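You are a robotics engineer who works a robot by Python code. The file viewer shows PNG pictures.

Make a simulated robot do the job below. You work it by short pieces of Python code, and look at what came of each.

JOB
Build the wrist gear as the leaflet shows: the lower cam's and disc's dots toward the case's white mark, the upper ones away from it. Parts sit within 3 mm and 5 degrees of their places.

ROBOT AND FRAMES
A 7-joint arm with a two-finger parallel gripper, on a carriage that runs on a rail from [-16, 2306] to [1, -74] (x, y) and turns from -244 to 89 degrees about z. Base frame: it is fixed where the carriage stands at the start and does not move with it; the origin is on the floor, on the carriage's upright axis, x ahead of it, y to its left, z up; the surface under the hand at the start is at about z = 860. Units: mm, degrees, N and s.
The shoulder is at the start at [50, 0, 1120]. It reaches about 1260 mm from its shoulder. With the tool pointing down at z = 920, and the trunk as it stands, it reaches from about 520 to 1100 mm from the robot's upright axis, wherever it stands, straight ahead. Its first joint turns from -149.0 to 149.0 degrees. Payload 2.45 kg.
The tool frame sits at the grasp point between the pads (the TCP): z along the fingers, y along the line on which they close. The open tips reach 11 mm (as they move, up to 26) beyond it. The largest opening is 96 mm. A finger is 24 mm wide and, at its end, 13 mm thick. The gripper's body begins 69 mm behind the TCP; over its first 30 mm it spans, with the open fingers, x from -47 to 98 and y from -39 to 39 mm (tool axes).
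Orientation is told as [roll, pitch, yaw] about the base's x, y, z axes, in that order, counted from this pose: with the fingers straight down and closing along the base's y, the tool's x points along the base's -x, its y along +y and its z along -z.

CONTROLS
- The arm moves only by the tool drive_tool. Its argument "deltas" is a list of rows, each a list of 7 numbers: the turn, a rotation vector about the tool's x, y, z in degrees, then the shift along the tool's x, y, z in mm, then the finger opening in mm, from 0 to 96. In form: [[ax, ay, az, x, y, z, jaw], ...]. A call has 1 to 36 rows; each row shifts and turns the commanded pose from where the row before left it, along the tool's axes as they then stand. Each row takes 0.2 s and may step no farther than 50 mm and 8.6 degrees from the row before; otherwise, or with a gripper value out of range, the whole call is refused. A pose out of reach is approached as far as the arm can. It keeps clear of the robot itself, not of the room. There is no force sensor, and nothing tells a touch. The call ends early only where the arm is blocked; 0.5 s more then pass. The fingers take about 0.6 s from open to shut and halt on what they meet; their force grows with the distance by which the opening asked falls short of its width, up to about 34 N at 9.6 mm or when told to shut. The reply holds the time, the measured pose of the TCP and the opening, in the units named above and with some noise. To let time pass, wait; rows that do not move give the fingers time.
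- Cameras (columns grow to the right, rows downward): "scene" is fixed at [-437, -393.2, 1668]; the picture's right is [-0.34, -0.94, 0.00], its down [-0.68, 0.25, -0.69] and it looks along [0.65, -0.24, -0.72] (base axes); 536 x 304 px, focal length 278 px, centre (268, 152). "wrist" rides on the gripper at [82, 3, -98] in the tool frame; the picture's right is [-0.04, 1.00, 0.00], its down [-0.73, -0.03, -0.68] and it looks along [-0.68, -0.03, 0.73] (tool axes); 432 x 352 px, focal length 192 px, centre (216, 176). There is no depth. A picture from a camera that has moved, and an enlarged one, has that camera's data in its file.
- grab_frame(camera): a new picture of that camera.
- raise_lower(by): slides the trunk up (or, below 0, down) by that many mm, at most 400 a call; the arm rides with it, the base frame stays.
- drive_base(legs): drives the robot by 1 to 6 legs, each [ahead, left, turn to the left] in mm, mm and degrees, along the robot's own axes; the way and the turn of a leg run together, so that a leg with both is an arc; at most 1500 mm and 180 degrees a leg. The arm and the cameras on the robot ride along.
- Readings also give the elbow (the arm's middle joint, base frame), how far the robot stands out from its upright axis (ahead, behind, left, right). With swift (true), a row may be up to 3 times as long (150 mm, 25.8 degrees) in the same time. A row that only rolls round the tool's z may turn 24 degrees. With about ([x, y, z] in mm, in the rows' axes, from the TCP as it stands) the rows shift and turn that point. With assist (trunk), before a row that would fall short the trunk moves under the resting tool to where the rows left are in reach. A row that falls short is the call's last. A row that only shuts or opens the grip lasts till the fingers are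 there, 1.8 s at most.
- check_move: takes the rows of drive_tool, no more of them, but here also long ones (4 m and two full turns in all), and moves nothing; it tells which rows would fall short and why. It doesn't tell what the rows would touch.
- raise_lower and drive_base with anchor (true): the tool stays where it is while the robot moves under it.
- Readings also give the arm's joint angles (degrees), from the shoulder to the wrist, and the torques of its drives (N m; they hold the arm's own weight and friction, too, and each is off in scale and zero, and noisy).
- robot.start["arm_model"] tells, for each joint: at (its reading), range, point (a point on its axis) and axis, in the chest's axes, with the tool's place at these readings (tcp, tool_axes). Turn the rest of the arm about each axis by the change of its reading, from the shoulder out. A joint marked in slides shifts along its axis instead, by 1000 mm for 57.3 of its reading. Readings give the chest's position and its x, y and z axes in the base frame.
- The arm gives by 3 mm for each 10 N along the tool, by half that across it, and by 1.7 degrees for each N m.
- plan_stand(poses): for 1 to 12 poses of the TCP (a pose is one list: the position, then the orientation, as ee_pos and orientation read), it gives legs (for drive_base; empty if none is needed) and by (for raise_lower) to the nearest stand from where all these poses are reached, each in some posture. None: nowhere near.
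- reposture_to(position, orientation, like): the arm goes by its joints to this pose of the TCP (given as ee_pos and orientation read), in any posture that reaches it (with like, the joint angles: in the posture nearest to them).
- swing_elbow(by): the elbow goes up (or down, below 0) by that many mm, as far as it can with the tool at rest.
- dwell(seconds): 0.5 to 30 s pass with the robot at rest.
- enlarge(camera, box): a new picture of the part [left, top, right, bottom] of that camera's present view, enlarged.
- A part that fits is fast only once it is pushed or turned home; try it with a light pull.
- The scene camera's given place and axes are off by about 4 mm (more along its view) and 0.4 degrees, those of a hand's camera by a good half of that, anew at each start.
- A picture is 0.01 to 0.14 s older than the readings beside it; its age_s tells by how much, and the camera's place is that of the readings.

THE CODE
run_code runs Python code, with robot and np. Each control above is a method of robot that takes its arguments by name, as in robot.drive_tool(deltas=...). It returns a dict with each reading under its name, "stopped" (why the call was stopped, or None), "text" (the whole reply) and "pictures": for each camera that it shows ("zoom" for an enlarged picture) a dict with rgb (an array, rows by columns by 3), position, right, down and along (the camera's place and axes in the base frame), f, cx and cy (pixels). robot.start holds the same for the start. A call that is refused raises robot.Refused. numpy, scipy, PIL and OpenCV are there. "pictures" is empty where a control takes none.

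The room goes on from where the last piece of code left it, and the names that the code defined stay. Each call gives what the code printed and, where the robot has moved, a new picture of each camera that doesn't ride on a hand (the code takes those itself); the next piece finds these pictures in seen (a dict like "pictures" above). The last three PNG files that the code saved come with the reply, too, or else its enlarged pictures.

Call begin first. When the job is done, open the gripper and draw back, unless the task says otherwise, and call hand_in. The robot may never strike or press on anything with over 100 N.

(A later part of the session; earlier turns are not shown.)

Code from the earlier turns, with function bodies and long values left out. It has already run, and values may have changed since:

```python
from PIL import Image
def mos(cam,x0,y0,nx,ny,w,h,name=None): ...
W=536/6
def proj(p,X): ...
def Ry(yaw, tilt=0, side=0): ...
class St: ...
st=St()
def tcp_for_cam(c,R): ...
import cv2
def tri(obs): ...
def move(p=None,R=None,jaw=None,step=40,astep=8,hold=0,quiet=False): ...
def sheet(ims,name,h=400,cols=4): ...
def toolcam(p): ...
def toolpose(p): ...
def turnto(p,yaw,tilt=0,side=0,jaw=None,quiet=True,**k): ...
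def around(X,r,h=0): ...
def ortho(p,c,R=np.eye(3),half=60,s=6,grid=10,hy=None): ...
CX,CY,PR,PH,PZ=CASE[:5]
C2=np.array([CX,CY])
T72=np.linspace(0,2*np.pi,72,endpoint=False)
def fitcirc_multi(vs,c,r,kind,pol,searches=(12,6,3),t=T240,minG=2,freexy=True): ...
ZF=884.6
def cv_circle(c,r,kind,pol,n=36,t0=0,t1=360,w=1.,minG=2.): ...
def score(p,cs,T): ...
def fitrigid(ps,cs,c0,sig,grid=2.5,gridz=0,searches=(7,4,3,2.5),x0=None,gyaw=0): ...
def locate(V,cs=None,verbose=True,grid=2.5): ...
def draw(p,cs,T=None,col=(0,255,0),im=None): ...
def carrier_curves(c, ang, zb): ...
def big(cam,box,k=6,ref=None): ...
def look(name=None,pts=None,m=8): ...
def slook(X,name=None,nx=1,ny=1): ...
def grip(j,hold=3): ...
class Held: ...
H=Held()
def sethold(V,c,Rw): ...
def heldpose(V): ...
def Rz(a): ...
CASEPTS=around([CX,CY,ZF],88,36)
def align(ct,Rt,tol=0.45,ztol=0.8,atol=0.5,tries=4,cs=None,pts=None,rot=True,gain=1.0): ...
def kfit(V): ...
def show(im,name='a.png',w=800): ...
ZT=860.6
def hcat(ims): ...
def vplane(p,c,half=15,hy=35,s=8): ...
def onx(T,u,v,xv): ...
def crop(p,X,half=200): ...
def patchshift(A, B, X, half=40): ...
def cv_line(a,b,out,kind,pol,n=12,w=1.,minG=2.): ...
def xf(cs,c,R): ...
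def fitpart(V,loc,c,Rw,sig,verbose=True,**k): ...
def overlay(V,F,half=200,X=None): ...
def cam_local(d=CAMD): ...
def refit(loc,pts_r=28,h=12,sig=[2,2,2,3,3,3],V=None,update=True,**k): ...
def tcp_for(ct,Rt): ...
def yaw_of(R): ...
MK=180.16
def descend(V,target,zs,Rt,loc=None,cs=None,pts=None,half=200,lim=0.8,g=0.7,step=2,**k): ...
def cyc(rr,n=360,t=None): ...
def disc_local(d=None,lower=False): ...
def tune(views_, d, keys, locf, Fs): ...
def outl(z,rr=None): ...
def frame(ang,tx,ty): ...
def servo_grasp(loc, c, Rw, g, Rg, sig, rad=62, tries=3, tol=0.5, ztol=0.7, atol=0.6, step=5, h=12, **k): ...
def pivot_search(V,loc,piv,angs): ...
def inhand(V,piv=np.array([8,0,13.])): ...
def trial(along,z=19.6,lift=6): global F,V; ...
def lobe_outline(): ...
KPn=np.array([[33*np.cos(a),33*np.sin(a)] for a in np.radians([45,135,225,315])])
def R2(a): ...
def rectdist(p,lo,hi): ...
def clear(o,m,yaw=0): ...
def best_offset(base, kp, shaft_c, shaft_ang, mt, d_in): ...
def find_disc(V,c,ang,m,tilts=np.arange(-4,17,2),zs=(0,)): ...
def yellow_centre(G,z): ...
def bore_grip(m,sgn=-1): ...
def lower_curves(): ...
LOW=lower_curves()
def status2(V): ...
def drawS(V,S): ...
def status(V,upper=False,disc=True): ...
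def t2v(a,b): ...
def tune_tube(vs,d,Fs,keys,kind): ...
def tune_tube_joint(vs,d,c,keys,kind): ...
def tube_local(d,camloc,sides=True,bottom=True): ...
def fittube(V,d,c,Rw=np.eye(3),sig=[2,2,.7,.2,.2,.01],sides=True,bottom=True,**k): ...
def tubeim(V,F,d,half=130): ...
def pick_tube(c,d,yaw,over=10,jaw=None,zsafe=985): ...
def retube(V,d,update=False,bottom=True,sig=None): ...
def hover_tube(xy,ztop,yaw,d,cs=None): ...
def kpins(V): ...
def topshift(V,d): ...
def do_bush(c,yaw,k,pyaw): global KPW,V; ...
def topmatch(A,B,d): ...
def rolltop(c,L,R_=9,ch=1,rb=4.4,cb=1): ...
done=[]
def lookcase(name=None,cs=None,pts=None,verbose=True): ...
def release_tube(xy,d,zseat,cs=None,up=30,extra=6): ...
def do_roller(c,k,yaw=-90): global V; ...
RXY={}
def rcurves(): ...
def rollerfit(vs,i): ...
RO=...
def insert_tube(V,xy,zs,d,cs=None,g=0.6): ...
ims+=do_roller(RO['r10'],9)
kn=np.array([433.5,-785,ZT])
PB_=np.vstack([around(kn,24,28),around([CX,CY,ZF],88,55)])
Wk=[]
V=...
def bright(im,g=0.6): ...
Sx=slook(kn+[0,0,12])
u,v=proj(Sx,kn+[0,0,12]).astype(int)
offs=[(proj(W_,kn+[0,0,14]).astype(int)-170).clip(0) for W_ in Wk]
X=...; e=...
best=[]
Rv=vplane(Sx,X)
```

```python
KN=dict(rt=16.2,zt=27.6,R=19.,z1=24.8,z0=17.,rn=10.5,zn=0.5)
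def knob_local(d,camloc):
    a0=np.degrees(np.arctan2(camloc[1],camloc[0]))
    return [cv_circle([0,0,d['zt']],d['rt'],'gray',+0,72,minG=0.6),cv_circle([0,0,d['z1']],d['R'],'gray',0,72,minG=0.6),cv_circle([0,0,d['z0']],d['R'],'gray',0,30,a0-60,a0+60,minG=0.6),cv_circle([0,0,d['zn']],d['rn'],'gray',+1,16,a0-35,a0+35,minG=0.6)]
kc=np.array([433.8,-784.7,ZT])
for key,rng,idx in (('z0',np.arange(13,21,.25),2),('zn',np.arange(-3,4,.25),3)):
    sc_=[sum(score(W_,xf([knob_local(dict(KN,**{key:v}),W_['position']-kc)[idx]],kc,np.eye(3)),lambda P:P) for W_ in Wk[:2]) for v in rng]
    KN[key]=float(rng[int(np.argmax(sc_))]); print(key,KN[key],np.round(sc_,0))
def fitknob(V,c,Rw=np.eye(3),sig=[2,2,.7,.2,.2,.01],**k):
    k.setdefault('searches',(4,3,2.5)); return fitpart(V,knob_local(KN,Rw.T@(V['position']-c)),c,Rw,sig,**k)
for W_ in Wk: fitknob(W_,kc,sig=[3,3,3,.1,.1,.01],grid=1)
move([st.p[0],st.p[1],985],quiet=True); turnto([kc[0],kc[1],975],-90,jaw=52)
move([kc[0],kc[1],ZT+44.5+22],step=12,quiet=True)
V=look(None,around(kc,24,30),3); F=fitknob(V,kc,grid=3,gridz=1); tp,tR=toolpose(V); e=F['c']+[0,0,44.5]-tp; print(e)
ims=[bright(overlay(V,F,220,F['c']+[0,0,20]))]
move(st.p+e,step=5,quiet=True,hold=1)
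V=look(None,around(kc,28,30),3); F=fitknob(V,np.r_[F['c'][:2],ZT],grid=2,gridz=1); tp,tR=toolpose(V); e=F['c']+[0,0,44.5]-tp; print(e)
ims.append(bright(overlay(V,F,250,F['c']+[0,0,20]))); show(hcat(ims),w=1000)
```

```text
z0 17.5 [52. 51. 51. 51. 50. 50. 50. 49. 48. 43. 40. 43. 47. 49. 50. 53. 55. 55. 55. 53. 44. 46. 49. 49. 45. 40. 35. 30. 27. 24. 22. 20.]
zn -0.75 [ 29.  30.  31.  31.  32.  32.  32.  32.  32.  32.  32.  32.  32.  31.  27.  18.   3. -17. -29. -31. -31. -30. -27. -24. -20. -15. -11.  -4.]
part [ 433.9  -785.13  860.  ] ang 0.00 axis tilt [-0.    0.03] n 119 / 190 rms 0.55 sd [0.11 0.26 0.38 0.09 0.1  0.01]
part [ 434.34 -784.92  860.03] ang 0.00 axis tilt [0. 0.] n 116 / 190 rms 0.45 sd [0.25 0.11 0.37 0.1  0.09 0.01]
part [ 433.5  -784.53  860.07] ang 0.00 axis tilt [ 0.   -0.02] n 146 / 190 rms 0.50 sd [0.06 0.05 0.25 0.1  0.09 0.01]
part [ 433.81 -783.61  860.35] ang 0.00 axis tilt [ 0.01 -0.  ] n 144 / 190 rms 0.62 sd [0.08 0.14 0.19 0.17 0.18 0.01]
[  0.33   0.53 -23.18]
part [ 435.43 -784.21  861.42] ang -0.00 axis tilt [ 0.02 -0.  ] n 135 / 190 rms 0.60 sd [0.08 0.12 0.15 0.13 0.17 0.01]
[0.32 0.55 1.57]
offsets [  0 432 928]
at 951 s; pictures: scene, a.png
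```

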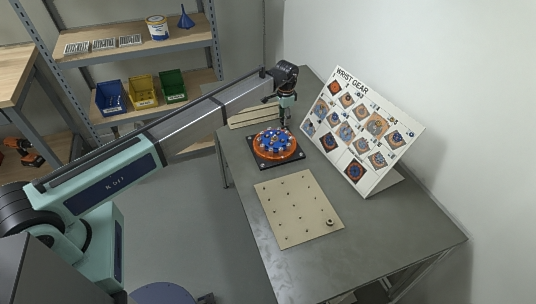

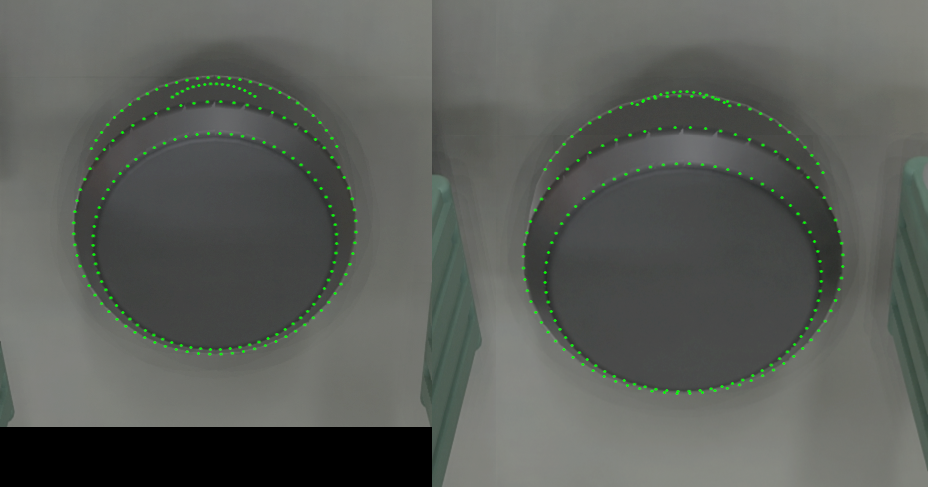

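```python
move(st.p+[0.3,0.5,1.6],quiet=True,hold=1)
V=look(None,around(kc,28,30),3); F=fitknob(V,np.r_[F['c'][:2],ZT],grid=2,gridz=1); sethold(V,F['c'],np.eye(3)); H.t[1]=0; Vk0=V
grip(42); grip(29)
move(st.p+[0,0,14],step=5,quiet=True); move([st.p[0],st.p[1],1020],step=25,quiet=True)
V=look(None,around(st.p+st.R@H.t,28,30),3); c,Rw=heldpose(V); F=fitknob(V,c,Rw,[1,1,.5,1,1,.01],grid=1.5); print(F['a'])
ims=[bright(overlay(V,F,250,F['c']+[0,0,20]))]
H.t=H.t+0.5*(toolpose(V)[1].T@F['a'][:3]); print(H.t)
SHT=np.array([304.35,-690.7])
move([SHT[0],SHT[1],1020],step=25,quiet=True)
move([SHT[0],SHT[1],936.6+12+H.t[2]],step=10,quiet=True)
V=align([*SHT,947],None,tries=1,tol=0.6,ztol=1.5,cs=rcurves(),atol=0.8)
c,_=heldpose(V); move(st.p+np.r_[SHT,939.5]-c,step=3,quiet=True)
V=align([*SHT,939.5],None,tries=4,tol=0.5,ztol=1.2,cs=rcurves(),atol=0.8)
ims.append(bright(crop(V,[*SHT,950],250))); show(hcat(ims),w=1000)
Sx=slook([*SHT,940]); u,v=proj(Sx,[*SHT,940]).astype(int); Image.fromarray(bright(cv2.resize(Sx['rgb'][v-70:v+70,u-80:u+80],None,fx=4,fy=4,interpolation=cv2.INTER_CUBIC))).save('b.png')
```

```text
part [ 433.9  -783.47  861.86] ang 0.00 axis tilt [ 0.01 -0.01] n 118 / 190 rms 0.61 sd [0.07 0.12 0.16 0.13 0.16 0.01]
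held at [-0.37 -0.1  45.32] tilt [] axis [-0.  0. -1.]
jaw 42 -> 41.9 [434.2, -784.4, 905.7] None
jaw 29 -> 37.9 [434.2, -784.4, 905.7] None
part [ 433.92 -782.83  977.67] ang 0.02 axis tilt [0.31 0.2 ] n 125 / 190 rms 0.58 sd [0.12 0.14 0.16 0.15 0.27 0.01]
[-0.29  0.08  0.34 -0.22  0.26 -0.  ]
[-0.33 -0.15 45.15]
 align err [-0.57  0.06  0.24] ang [ 0.09 -0.03 -0.  ] | fit n 544 rms 0.34 shift [ 0.29 -0.77  0.56] tq [-0.56, 25.69, 4.73]
 align err [ 0.45 -0.28  0.54] ang [ 0.07 -0.04 -0.  ] | fit n 570 rms 0.34 shift [-0.12 -0.08  0.09] tq [-0.09, 25.11, 4.39]
 align err [ 0.45 -0.3   0.6 ] ang [ 0.06 -0.04 -0.  ] | fit n 572 rms 0.35 shift [-0.12 -0.08  0.14] tq [-0.41, 25.25, 3.91]
 align err [-0.11  0.94 -0.5 ] ang [ 0.07 -0.04 -0.  ] | fit n 582 rms 0.34 shift [ 0.14 -1.01  0.63] tq [0.01, 25.29, 3.97]
 align err [-0.48  0.01 -0.6 ] ang [ 0.06 -0.04 -0.  ] | fit n 573 rms 0.35 shift [0.   0.9  0.25] tq [0.39, 25.6, 4.19]
offsets [  0 494 994]
at 965 s; pictures: scene, a.png, b.png
```

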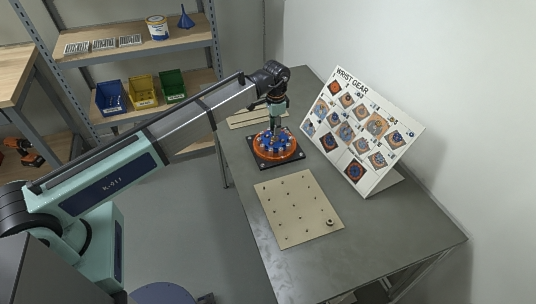

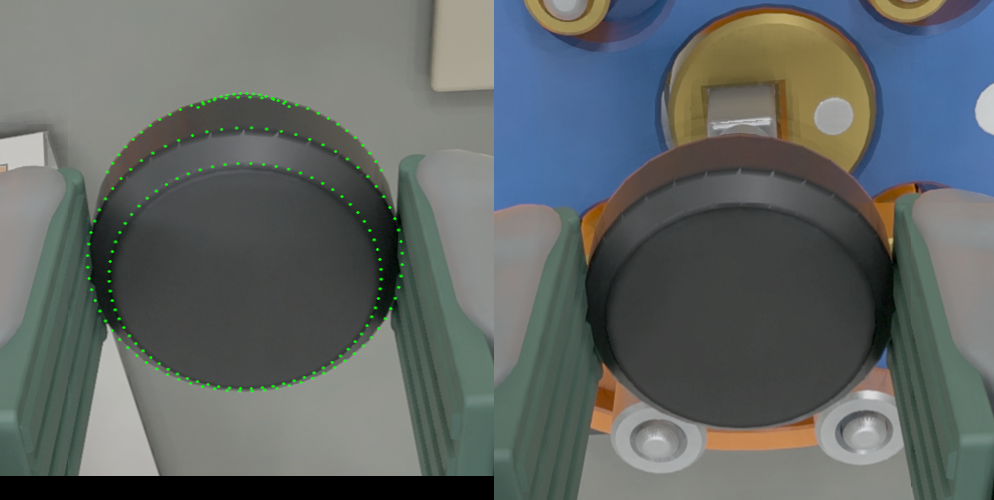

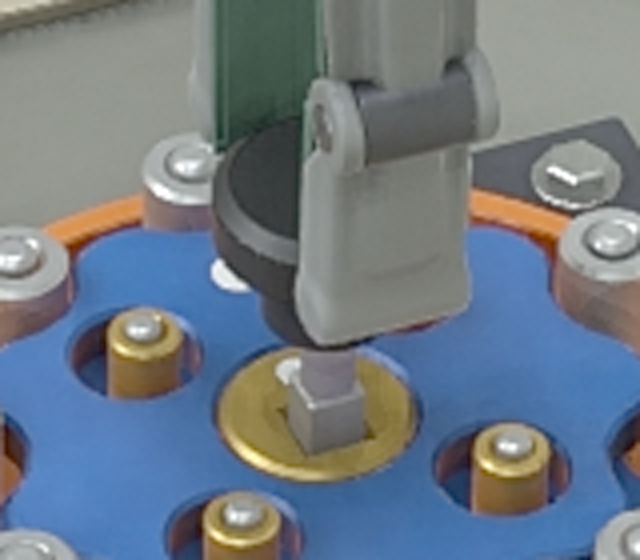

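```python
def knobmatch(A,B):
    X=H.t+H.R@[0,0,24]; out=[]
    for V_,m in ((A,0),(B,30)):
        u,v=proj(toolcam(V_),X); g=V_['rgb'].astype(np.float32).max(2); out.append(cv2.getRectSubPix(g,(2*(110+m),2*(55+m)),(u,v-75)))
    r=cv2.matchTemplate(out[1],out[0],cv2.TM_CCOEFF_NORMED); _,mx,_,loc=cv2.minMaxLoc(r); return (np.array(loc)-30)/8.5,mx
ims=[]; Vr=V
for zt in (934.5,930,925.5,923.3):
    c,_=heldpose(V); move(st.p+[.6*(SHT[0]-c[0]),.6*(SHT[1]-c[1]),zt-c[2]],step=1.5,quiet=True)
    V=lookcase(None,rcurves(),None,False); c,_=heldpose(V); s,q=knobmatch(Vr,V)
    print('z',zt,'err',c-[*SHT,zt],'shift',s,'q %.2f'%q,'tq',V['tq'][:3],'op',V['op']); ims.append(bright(crop(V,c+[0,0,15],230)))
    if np.hypot(*s)>0.8 or c[2]-zt>2: print('stop'); break
show(hcat(ims),w=1400)
```

```text
z 934.5 err [ 0.12 -1.17  0.85] shift [0. 0.] q 0.99 tq [0.15, 26.01, 3.7] op 37.9
z 930 err [-0.36 -0.03 -0.1 ] shift [0. 0.] q 0.99 tq [-0.25, 25.33, 3.5] op 37.9
z 925.5 err [ 0.98 -0.37 -0.3 ] shift [0. 0.] q 0.99 tq [-0.79, 26.12, 3.14] op 37.9
z 923.3 err [0.14 0.56 0.47] shift [0. 0.] q 0.99 tq [-0.58, 25.91, 3.42] op 37.9
offsets [   0  460  920 1380 1840]
at 971 s; pictures: scene, a.png
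```

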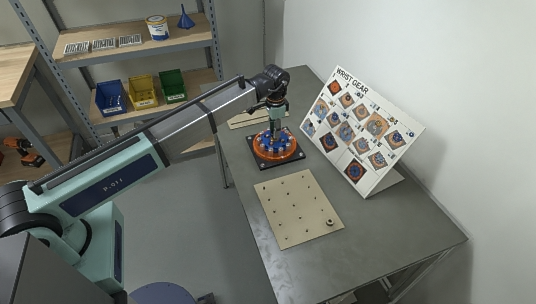

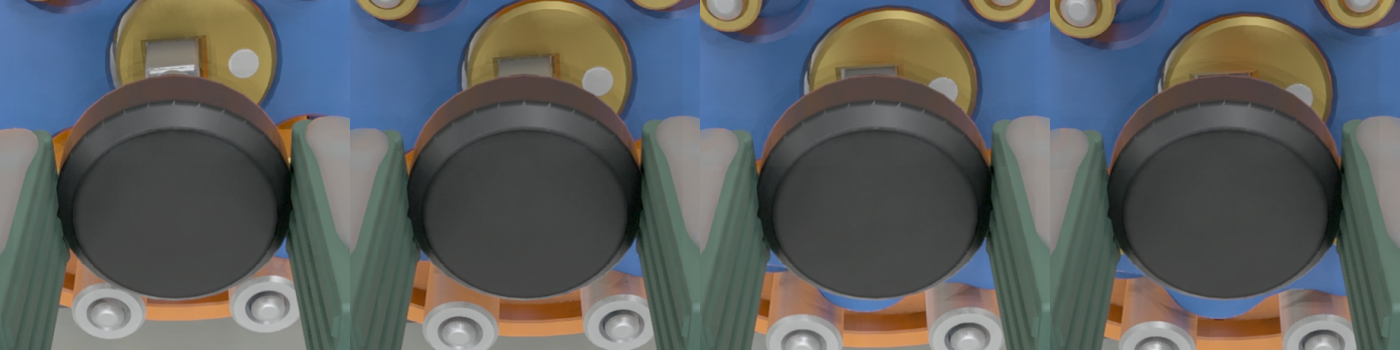

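```python
z0=heldpose(V)[0][2]; cmd=0
for d_ in (1.5,1.5,1.5):
    move(st.p-[0,0,d_],step=1,quiet=True,hold=1); cmd+=d_
    V=lookcase(None,rcurves(),None,False); c,_=heldpose(V); s,q=knobmatch(Vr,V)
    print('asked',cmd,'went %.2f'%(z0-c[2]),'z %.2f'%c[2],'xy',c[:2]-C2,'shift',s,'q %.2f'%q,'tq',V['tq'][:3])
    if cmd-(z0-c[2])>2.3 or np.hypot(*s)>0.8: break
Sx=slook([*SHT,935]); u,v=proj(Sx,[*SHT,935]).astype(int); Image.fromarray(bright(cv2.resize(Sx['rgb'][v-70:v+70,u-80:u+80],None,fx=4,fy=4,interpolation=cv2.INTER_CUBIC))).save('b.png')
```

```text
asked 1.5 went 1.04 z 922.73 xy [-0.48  1.84] shift [0. 0.] q 0.99 tq [0.64, 24.95, 3.03]
asked 3.0 went 1.74 z 922.03 xy [-0.36  0.59] shift [0. 0.] q 0.98 tq [-0.53, 21.06, 1.39]
asked 4.5 went 1.74 z 922.02 xy [-0.33  0.56] shift [0. 0.] q 0.98 tq [-0.27, 20.19, 2.72]
at 975 s; pictures: scene, b.png
```

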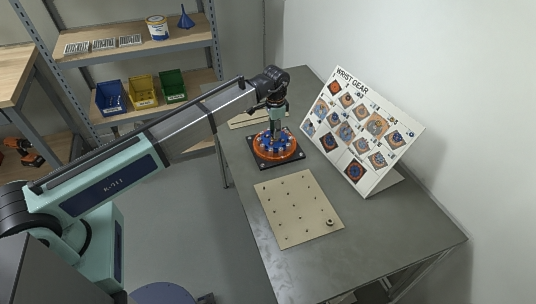

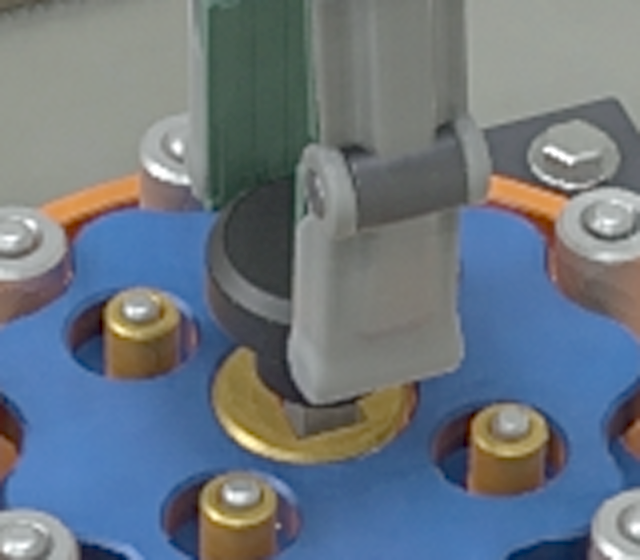

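```python
move(st.p+[0.2,-0.5,2.4],step=1,quiet=True,hold=1)
V=lookcase(None,rcurves(),None,False); print(heldpose(V)[0]-[CX,CY,922.6],V['tq'][:3])
grip(48,4)
move(st.p+[0,0,45],step=8,quiet=True)
FV_=[]
ALL=np.vstack([CASEPTS,around([CX,CY,925],22,28)])
for p_,yw in (([CX,CY-15,1020],-90),([CX+15,CY,1020],0),([CX-15,CY,1020],-180),([CX,CY+60,1000],-90),([CX+70,CY,1000],-180)):
    turnto(p_,yw,jaw=96); FV_.append(lookcase(None,rcurves(),ALL))
vs=FV_
F=fitrigid(vs,carrier_curves([CX,CY],45.16,ZF+0.5),[CX,CY,ZF+37.3],[2,2,2,1,1,3],grid=1); print('carrier',F['a'],F['n']); kpw=C2+KPn@R2(0.16+F['a'][5]).T+F['a'][:2]
F=fitpart(vs,disc_local(),[*(C2+R2(0.16)@[4,0]),902.7],Rz(0.16),[2,2,2,2,2,3],verbose=False,searches=(4,3,2.5),grid=1); print('upper disc',F['a'],F['n'])
F=fitpart(vs,LOW,[*(C2+R2(MK)@[4,0]),892.95],Rz(MK),[2,2,.5,.3,.3,3],verbose=False,searches=(4,3,2.5),grid=1); print('lower disc',F['a'],F['n'])
F=fitpart(vs,cam_local(),[CX,CY,902.7],Rz(0.16),[1.5,1.5,1,.5,.5,4],verbose=False,searches=(4,3,2.5),grid=1,gyaw=3); print('upper cam',F['a'],F['n'])
for i in range(10): F=rollerfit(vs,i); print('roller',i,F['a'][:3],F['n'])
for i in range(4):
    csT=xf([cv_circle([0,0,27.2],5.9,'gray',0,48,minG=1.2)],np.r_[kpw[i],892.9],np.eye(3)); F=fitrigid(vs,csT,[*kpw[i],920],[.6,.6,3,.05,.05,.01],grid=.5,gridz=2,searches=(3,2.5)); print('bush',i,F['a'][:3],F['n'])
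F=fitpart(vs,knob_local(KN,np.array([1,0,1.]))[:2],[CX,CY,922.6],np.eye(3),[2,2,2,2,2,.01],grid=1.5,gridz=2,searches=(4,3,2.5),verbose=False); print('knob',F['a'],F['n'],'top',F['c']+F['Rw']@[0,0,26]-[CX,CY,0])
show(FV_[0],'a.png',800); show(FV_[3],'b.png',900); show(FV_[4],'c.png',900)
```

```text
[-0.19  0.34  0.15] [0.45, 21.99, 2.83]
jaw 48 -> 48.2 [305.2, -689.2, 968.1] None
locate: shift [ 0.08  0.06  0.01  0.01 -0.04  0.03] n 641 / 840 rms 0.32 sd [0.18 0.16 0.07]
locate: shift [-0.63  0.6  -0.64  0.04  0.07 -0.08] n 607 / 840 rms 0.30 sd [0.16 0.18 0.07]
locate: shift [-0.73  0.29 -0.45  0.02 -0.02  0.11] n 622 / 840 rms 0.30 sd [0.16 0.18 0.07]
locate: shift [ 0.69 -0.72 -1.27  0.02 -0.1  -0.05] n 482 / 840 rms 0.52 sd [0.24 0.17 0.18]
locate: shift [-0.65 -0.3  -0.64 -0.02  0.05 -0.03] n 510 / 840 rms 0.58 sd [0.16 0.25 0.19]
carrier [ 0.19 -0.18 -0.28  0.03 -0.05 -0.02] 435
upper disc [-0.25  0.13  0.1  -0.01 -0.08 -0.06] 3350
lower disc [ 0.12 -0.33  0.06  0.   -0.31 -0.25] 662
upper cam [-0.21  0.58  0.19  0.23  0.07  0.73] 443
roller 0 [ 0.19 -0.19  0.03] 674
roller 1 [0.13 0.03 0.03] 757
roller 2 [ 0.23 -0.15  0.05] 749
roller 3 [-0.11 -0.04  0.09] 741
roller 4 [-0.28  0.12  0.17] 737
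roller 5 [-0.43 -0.19  0.24] 634
roller 6 [-0.31 -0.14  0.16] 704
roller 7 [-0.36  0.14  0.08] 633
roller 8 [-0.26  0.27  0.1 ] 681
roller 9 [-0.28 -0.26  0.05] 730
bush 0 [-0.06 -0.21  0.01] 117
bush 1 [0.08 0.31 0.06] 136
bush 2 [-0.33  0.24 -0.06] 138
bush 3 [-0.32  0.14  0.04] 173
knob [-0.27  0.4   0.48  0.2  -0.06  0.  ] 520 top [ -0.3    0.31 949.08]
at 996 s; pictures: scene, a.png, b.png, c.png
```

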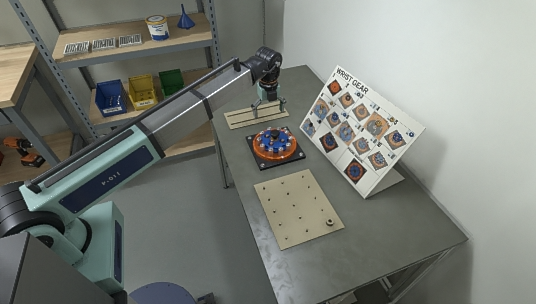

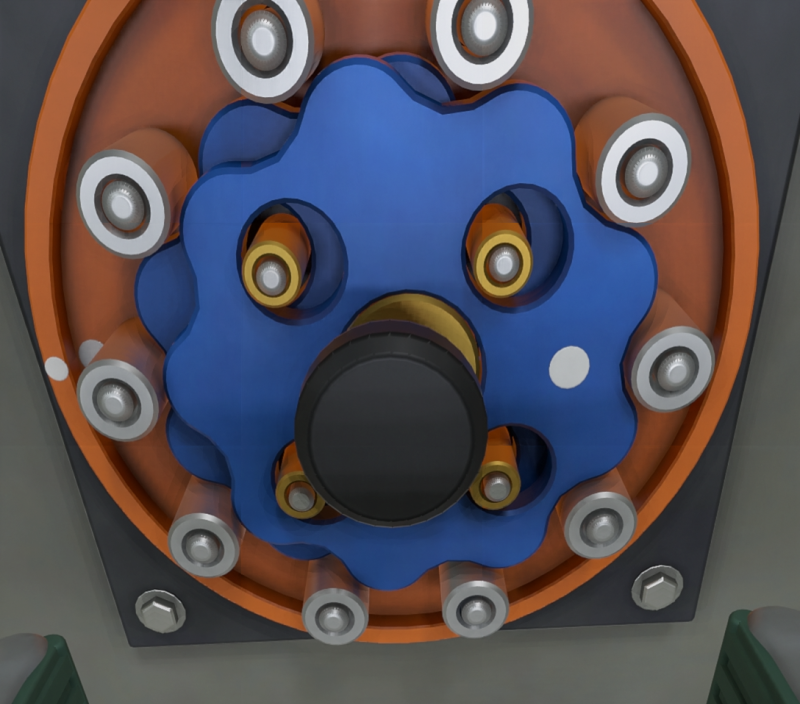

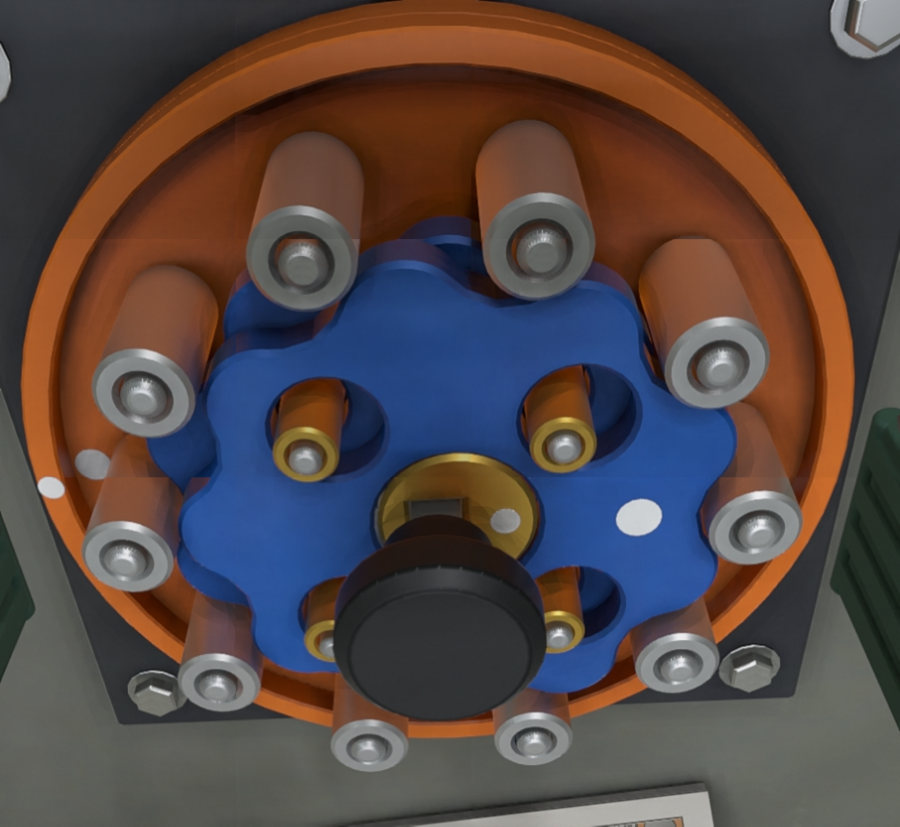

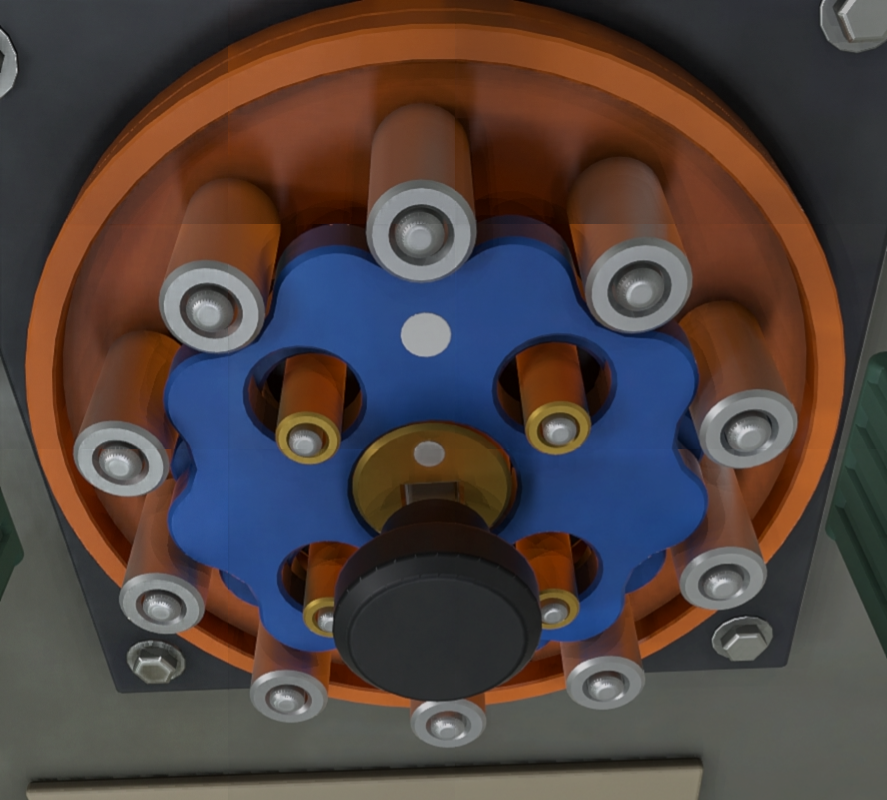

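```python
turnto([CX,CY+70,1010],-90)
R=Ry(-90,-20); move(tcp_for_cam([CX,CY+190,1045],R),R,quiet=True); print(st.p)
VL=lookcase(None,rcurves(),ALL)
show(bright(cv2.resize(crop(VL,[CX,CY,925],170),None,fx=2,fy=2,interpolation=cv2.INTER_CUBIC),0.7),'a.png',700)
Image.fromarray(np.hstack([bright(ortho(V_,[CX,CY,z_],np.eye(3),12,20,5),0.7) for V_,z_ in ((Wk[0],922.6),(Wk[2],922.6),(VL,912.0))])).save('b.png')
move([CX,CY+80,1060],Ry(-90),quiet=True); st.yaw=-90
r=turnto([420,-600,1130],-50,jaw=96,quiet=False)
robot.dwell(seconds=2)
P_=mos('scene',190,70,2,2,W,H_ if False else 304/6); show(P_,'c.png',1000)
```

```text
[ 301.48 -611.52  980.96]
locate: shift [ 0.92 -0.45  0.11  0.    0.08  0.05] n 437 / 840 rms 0.54 sd [0.22 0.1  0.19]
at [ 421.  -601.4 1128.2] [  0.   -0.4 -50.2] err [ 1.  -1.4 -1.8] [-0.31 -0.26 -0.2 ] open 95.7 tq [0.35, 23.29, 10.46, 8.38] t 1003.3
at 1005 s; pictures: scene, a.png, b.png, c.png
```

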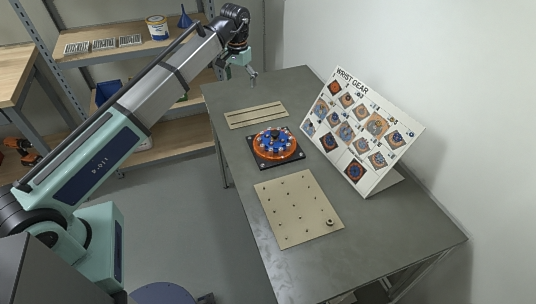

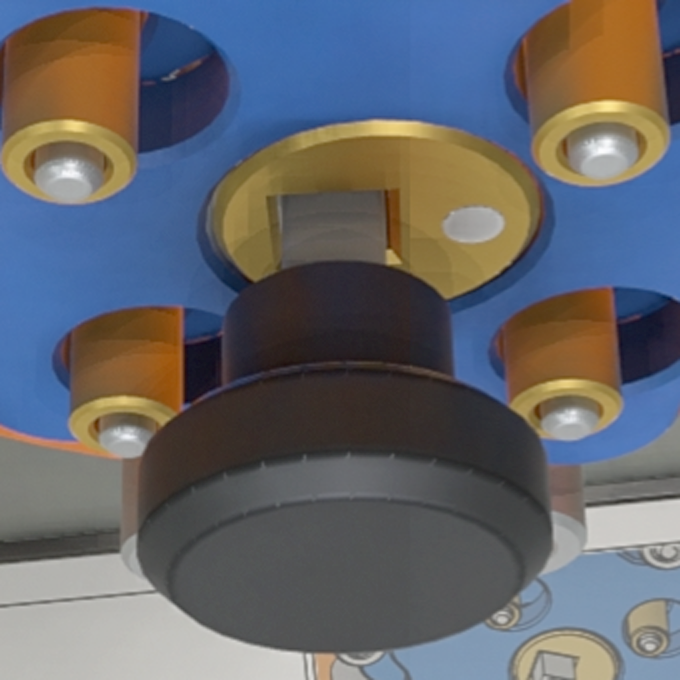

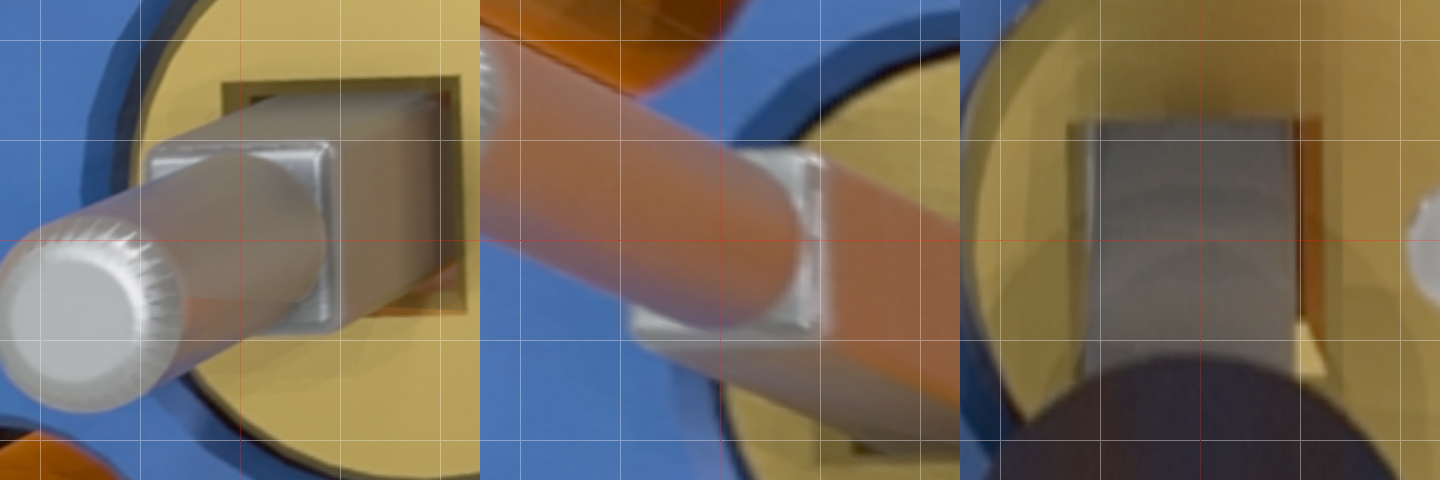

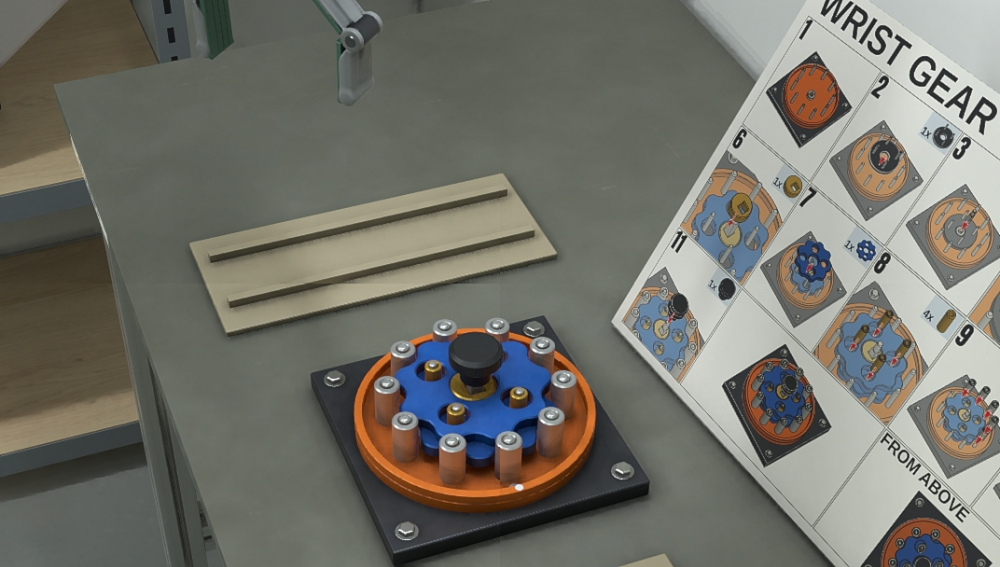

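Request:
hand_in()

```text
Handed in.
```

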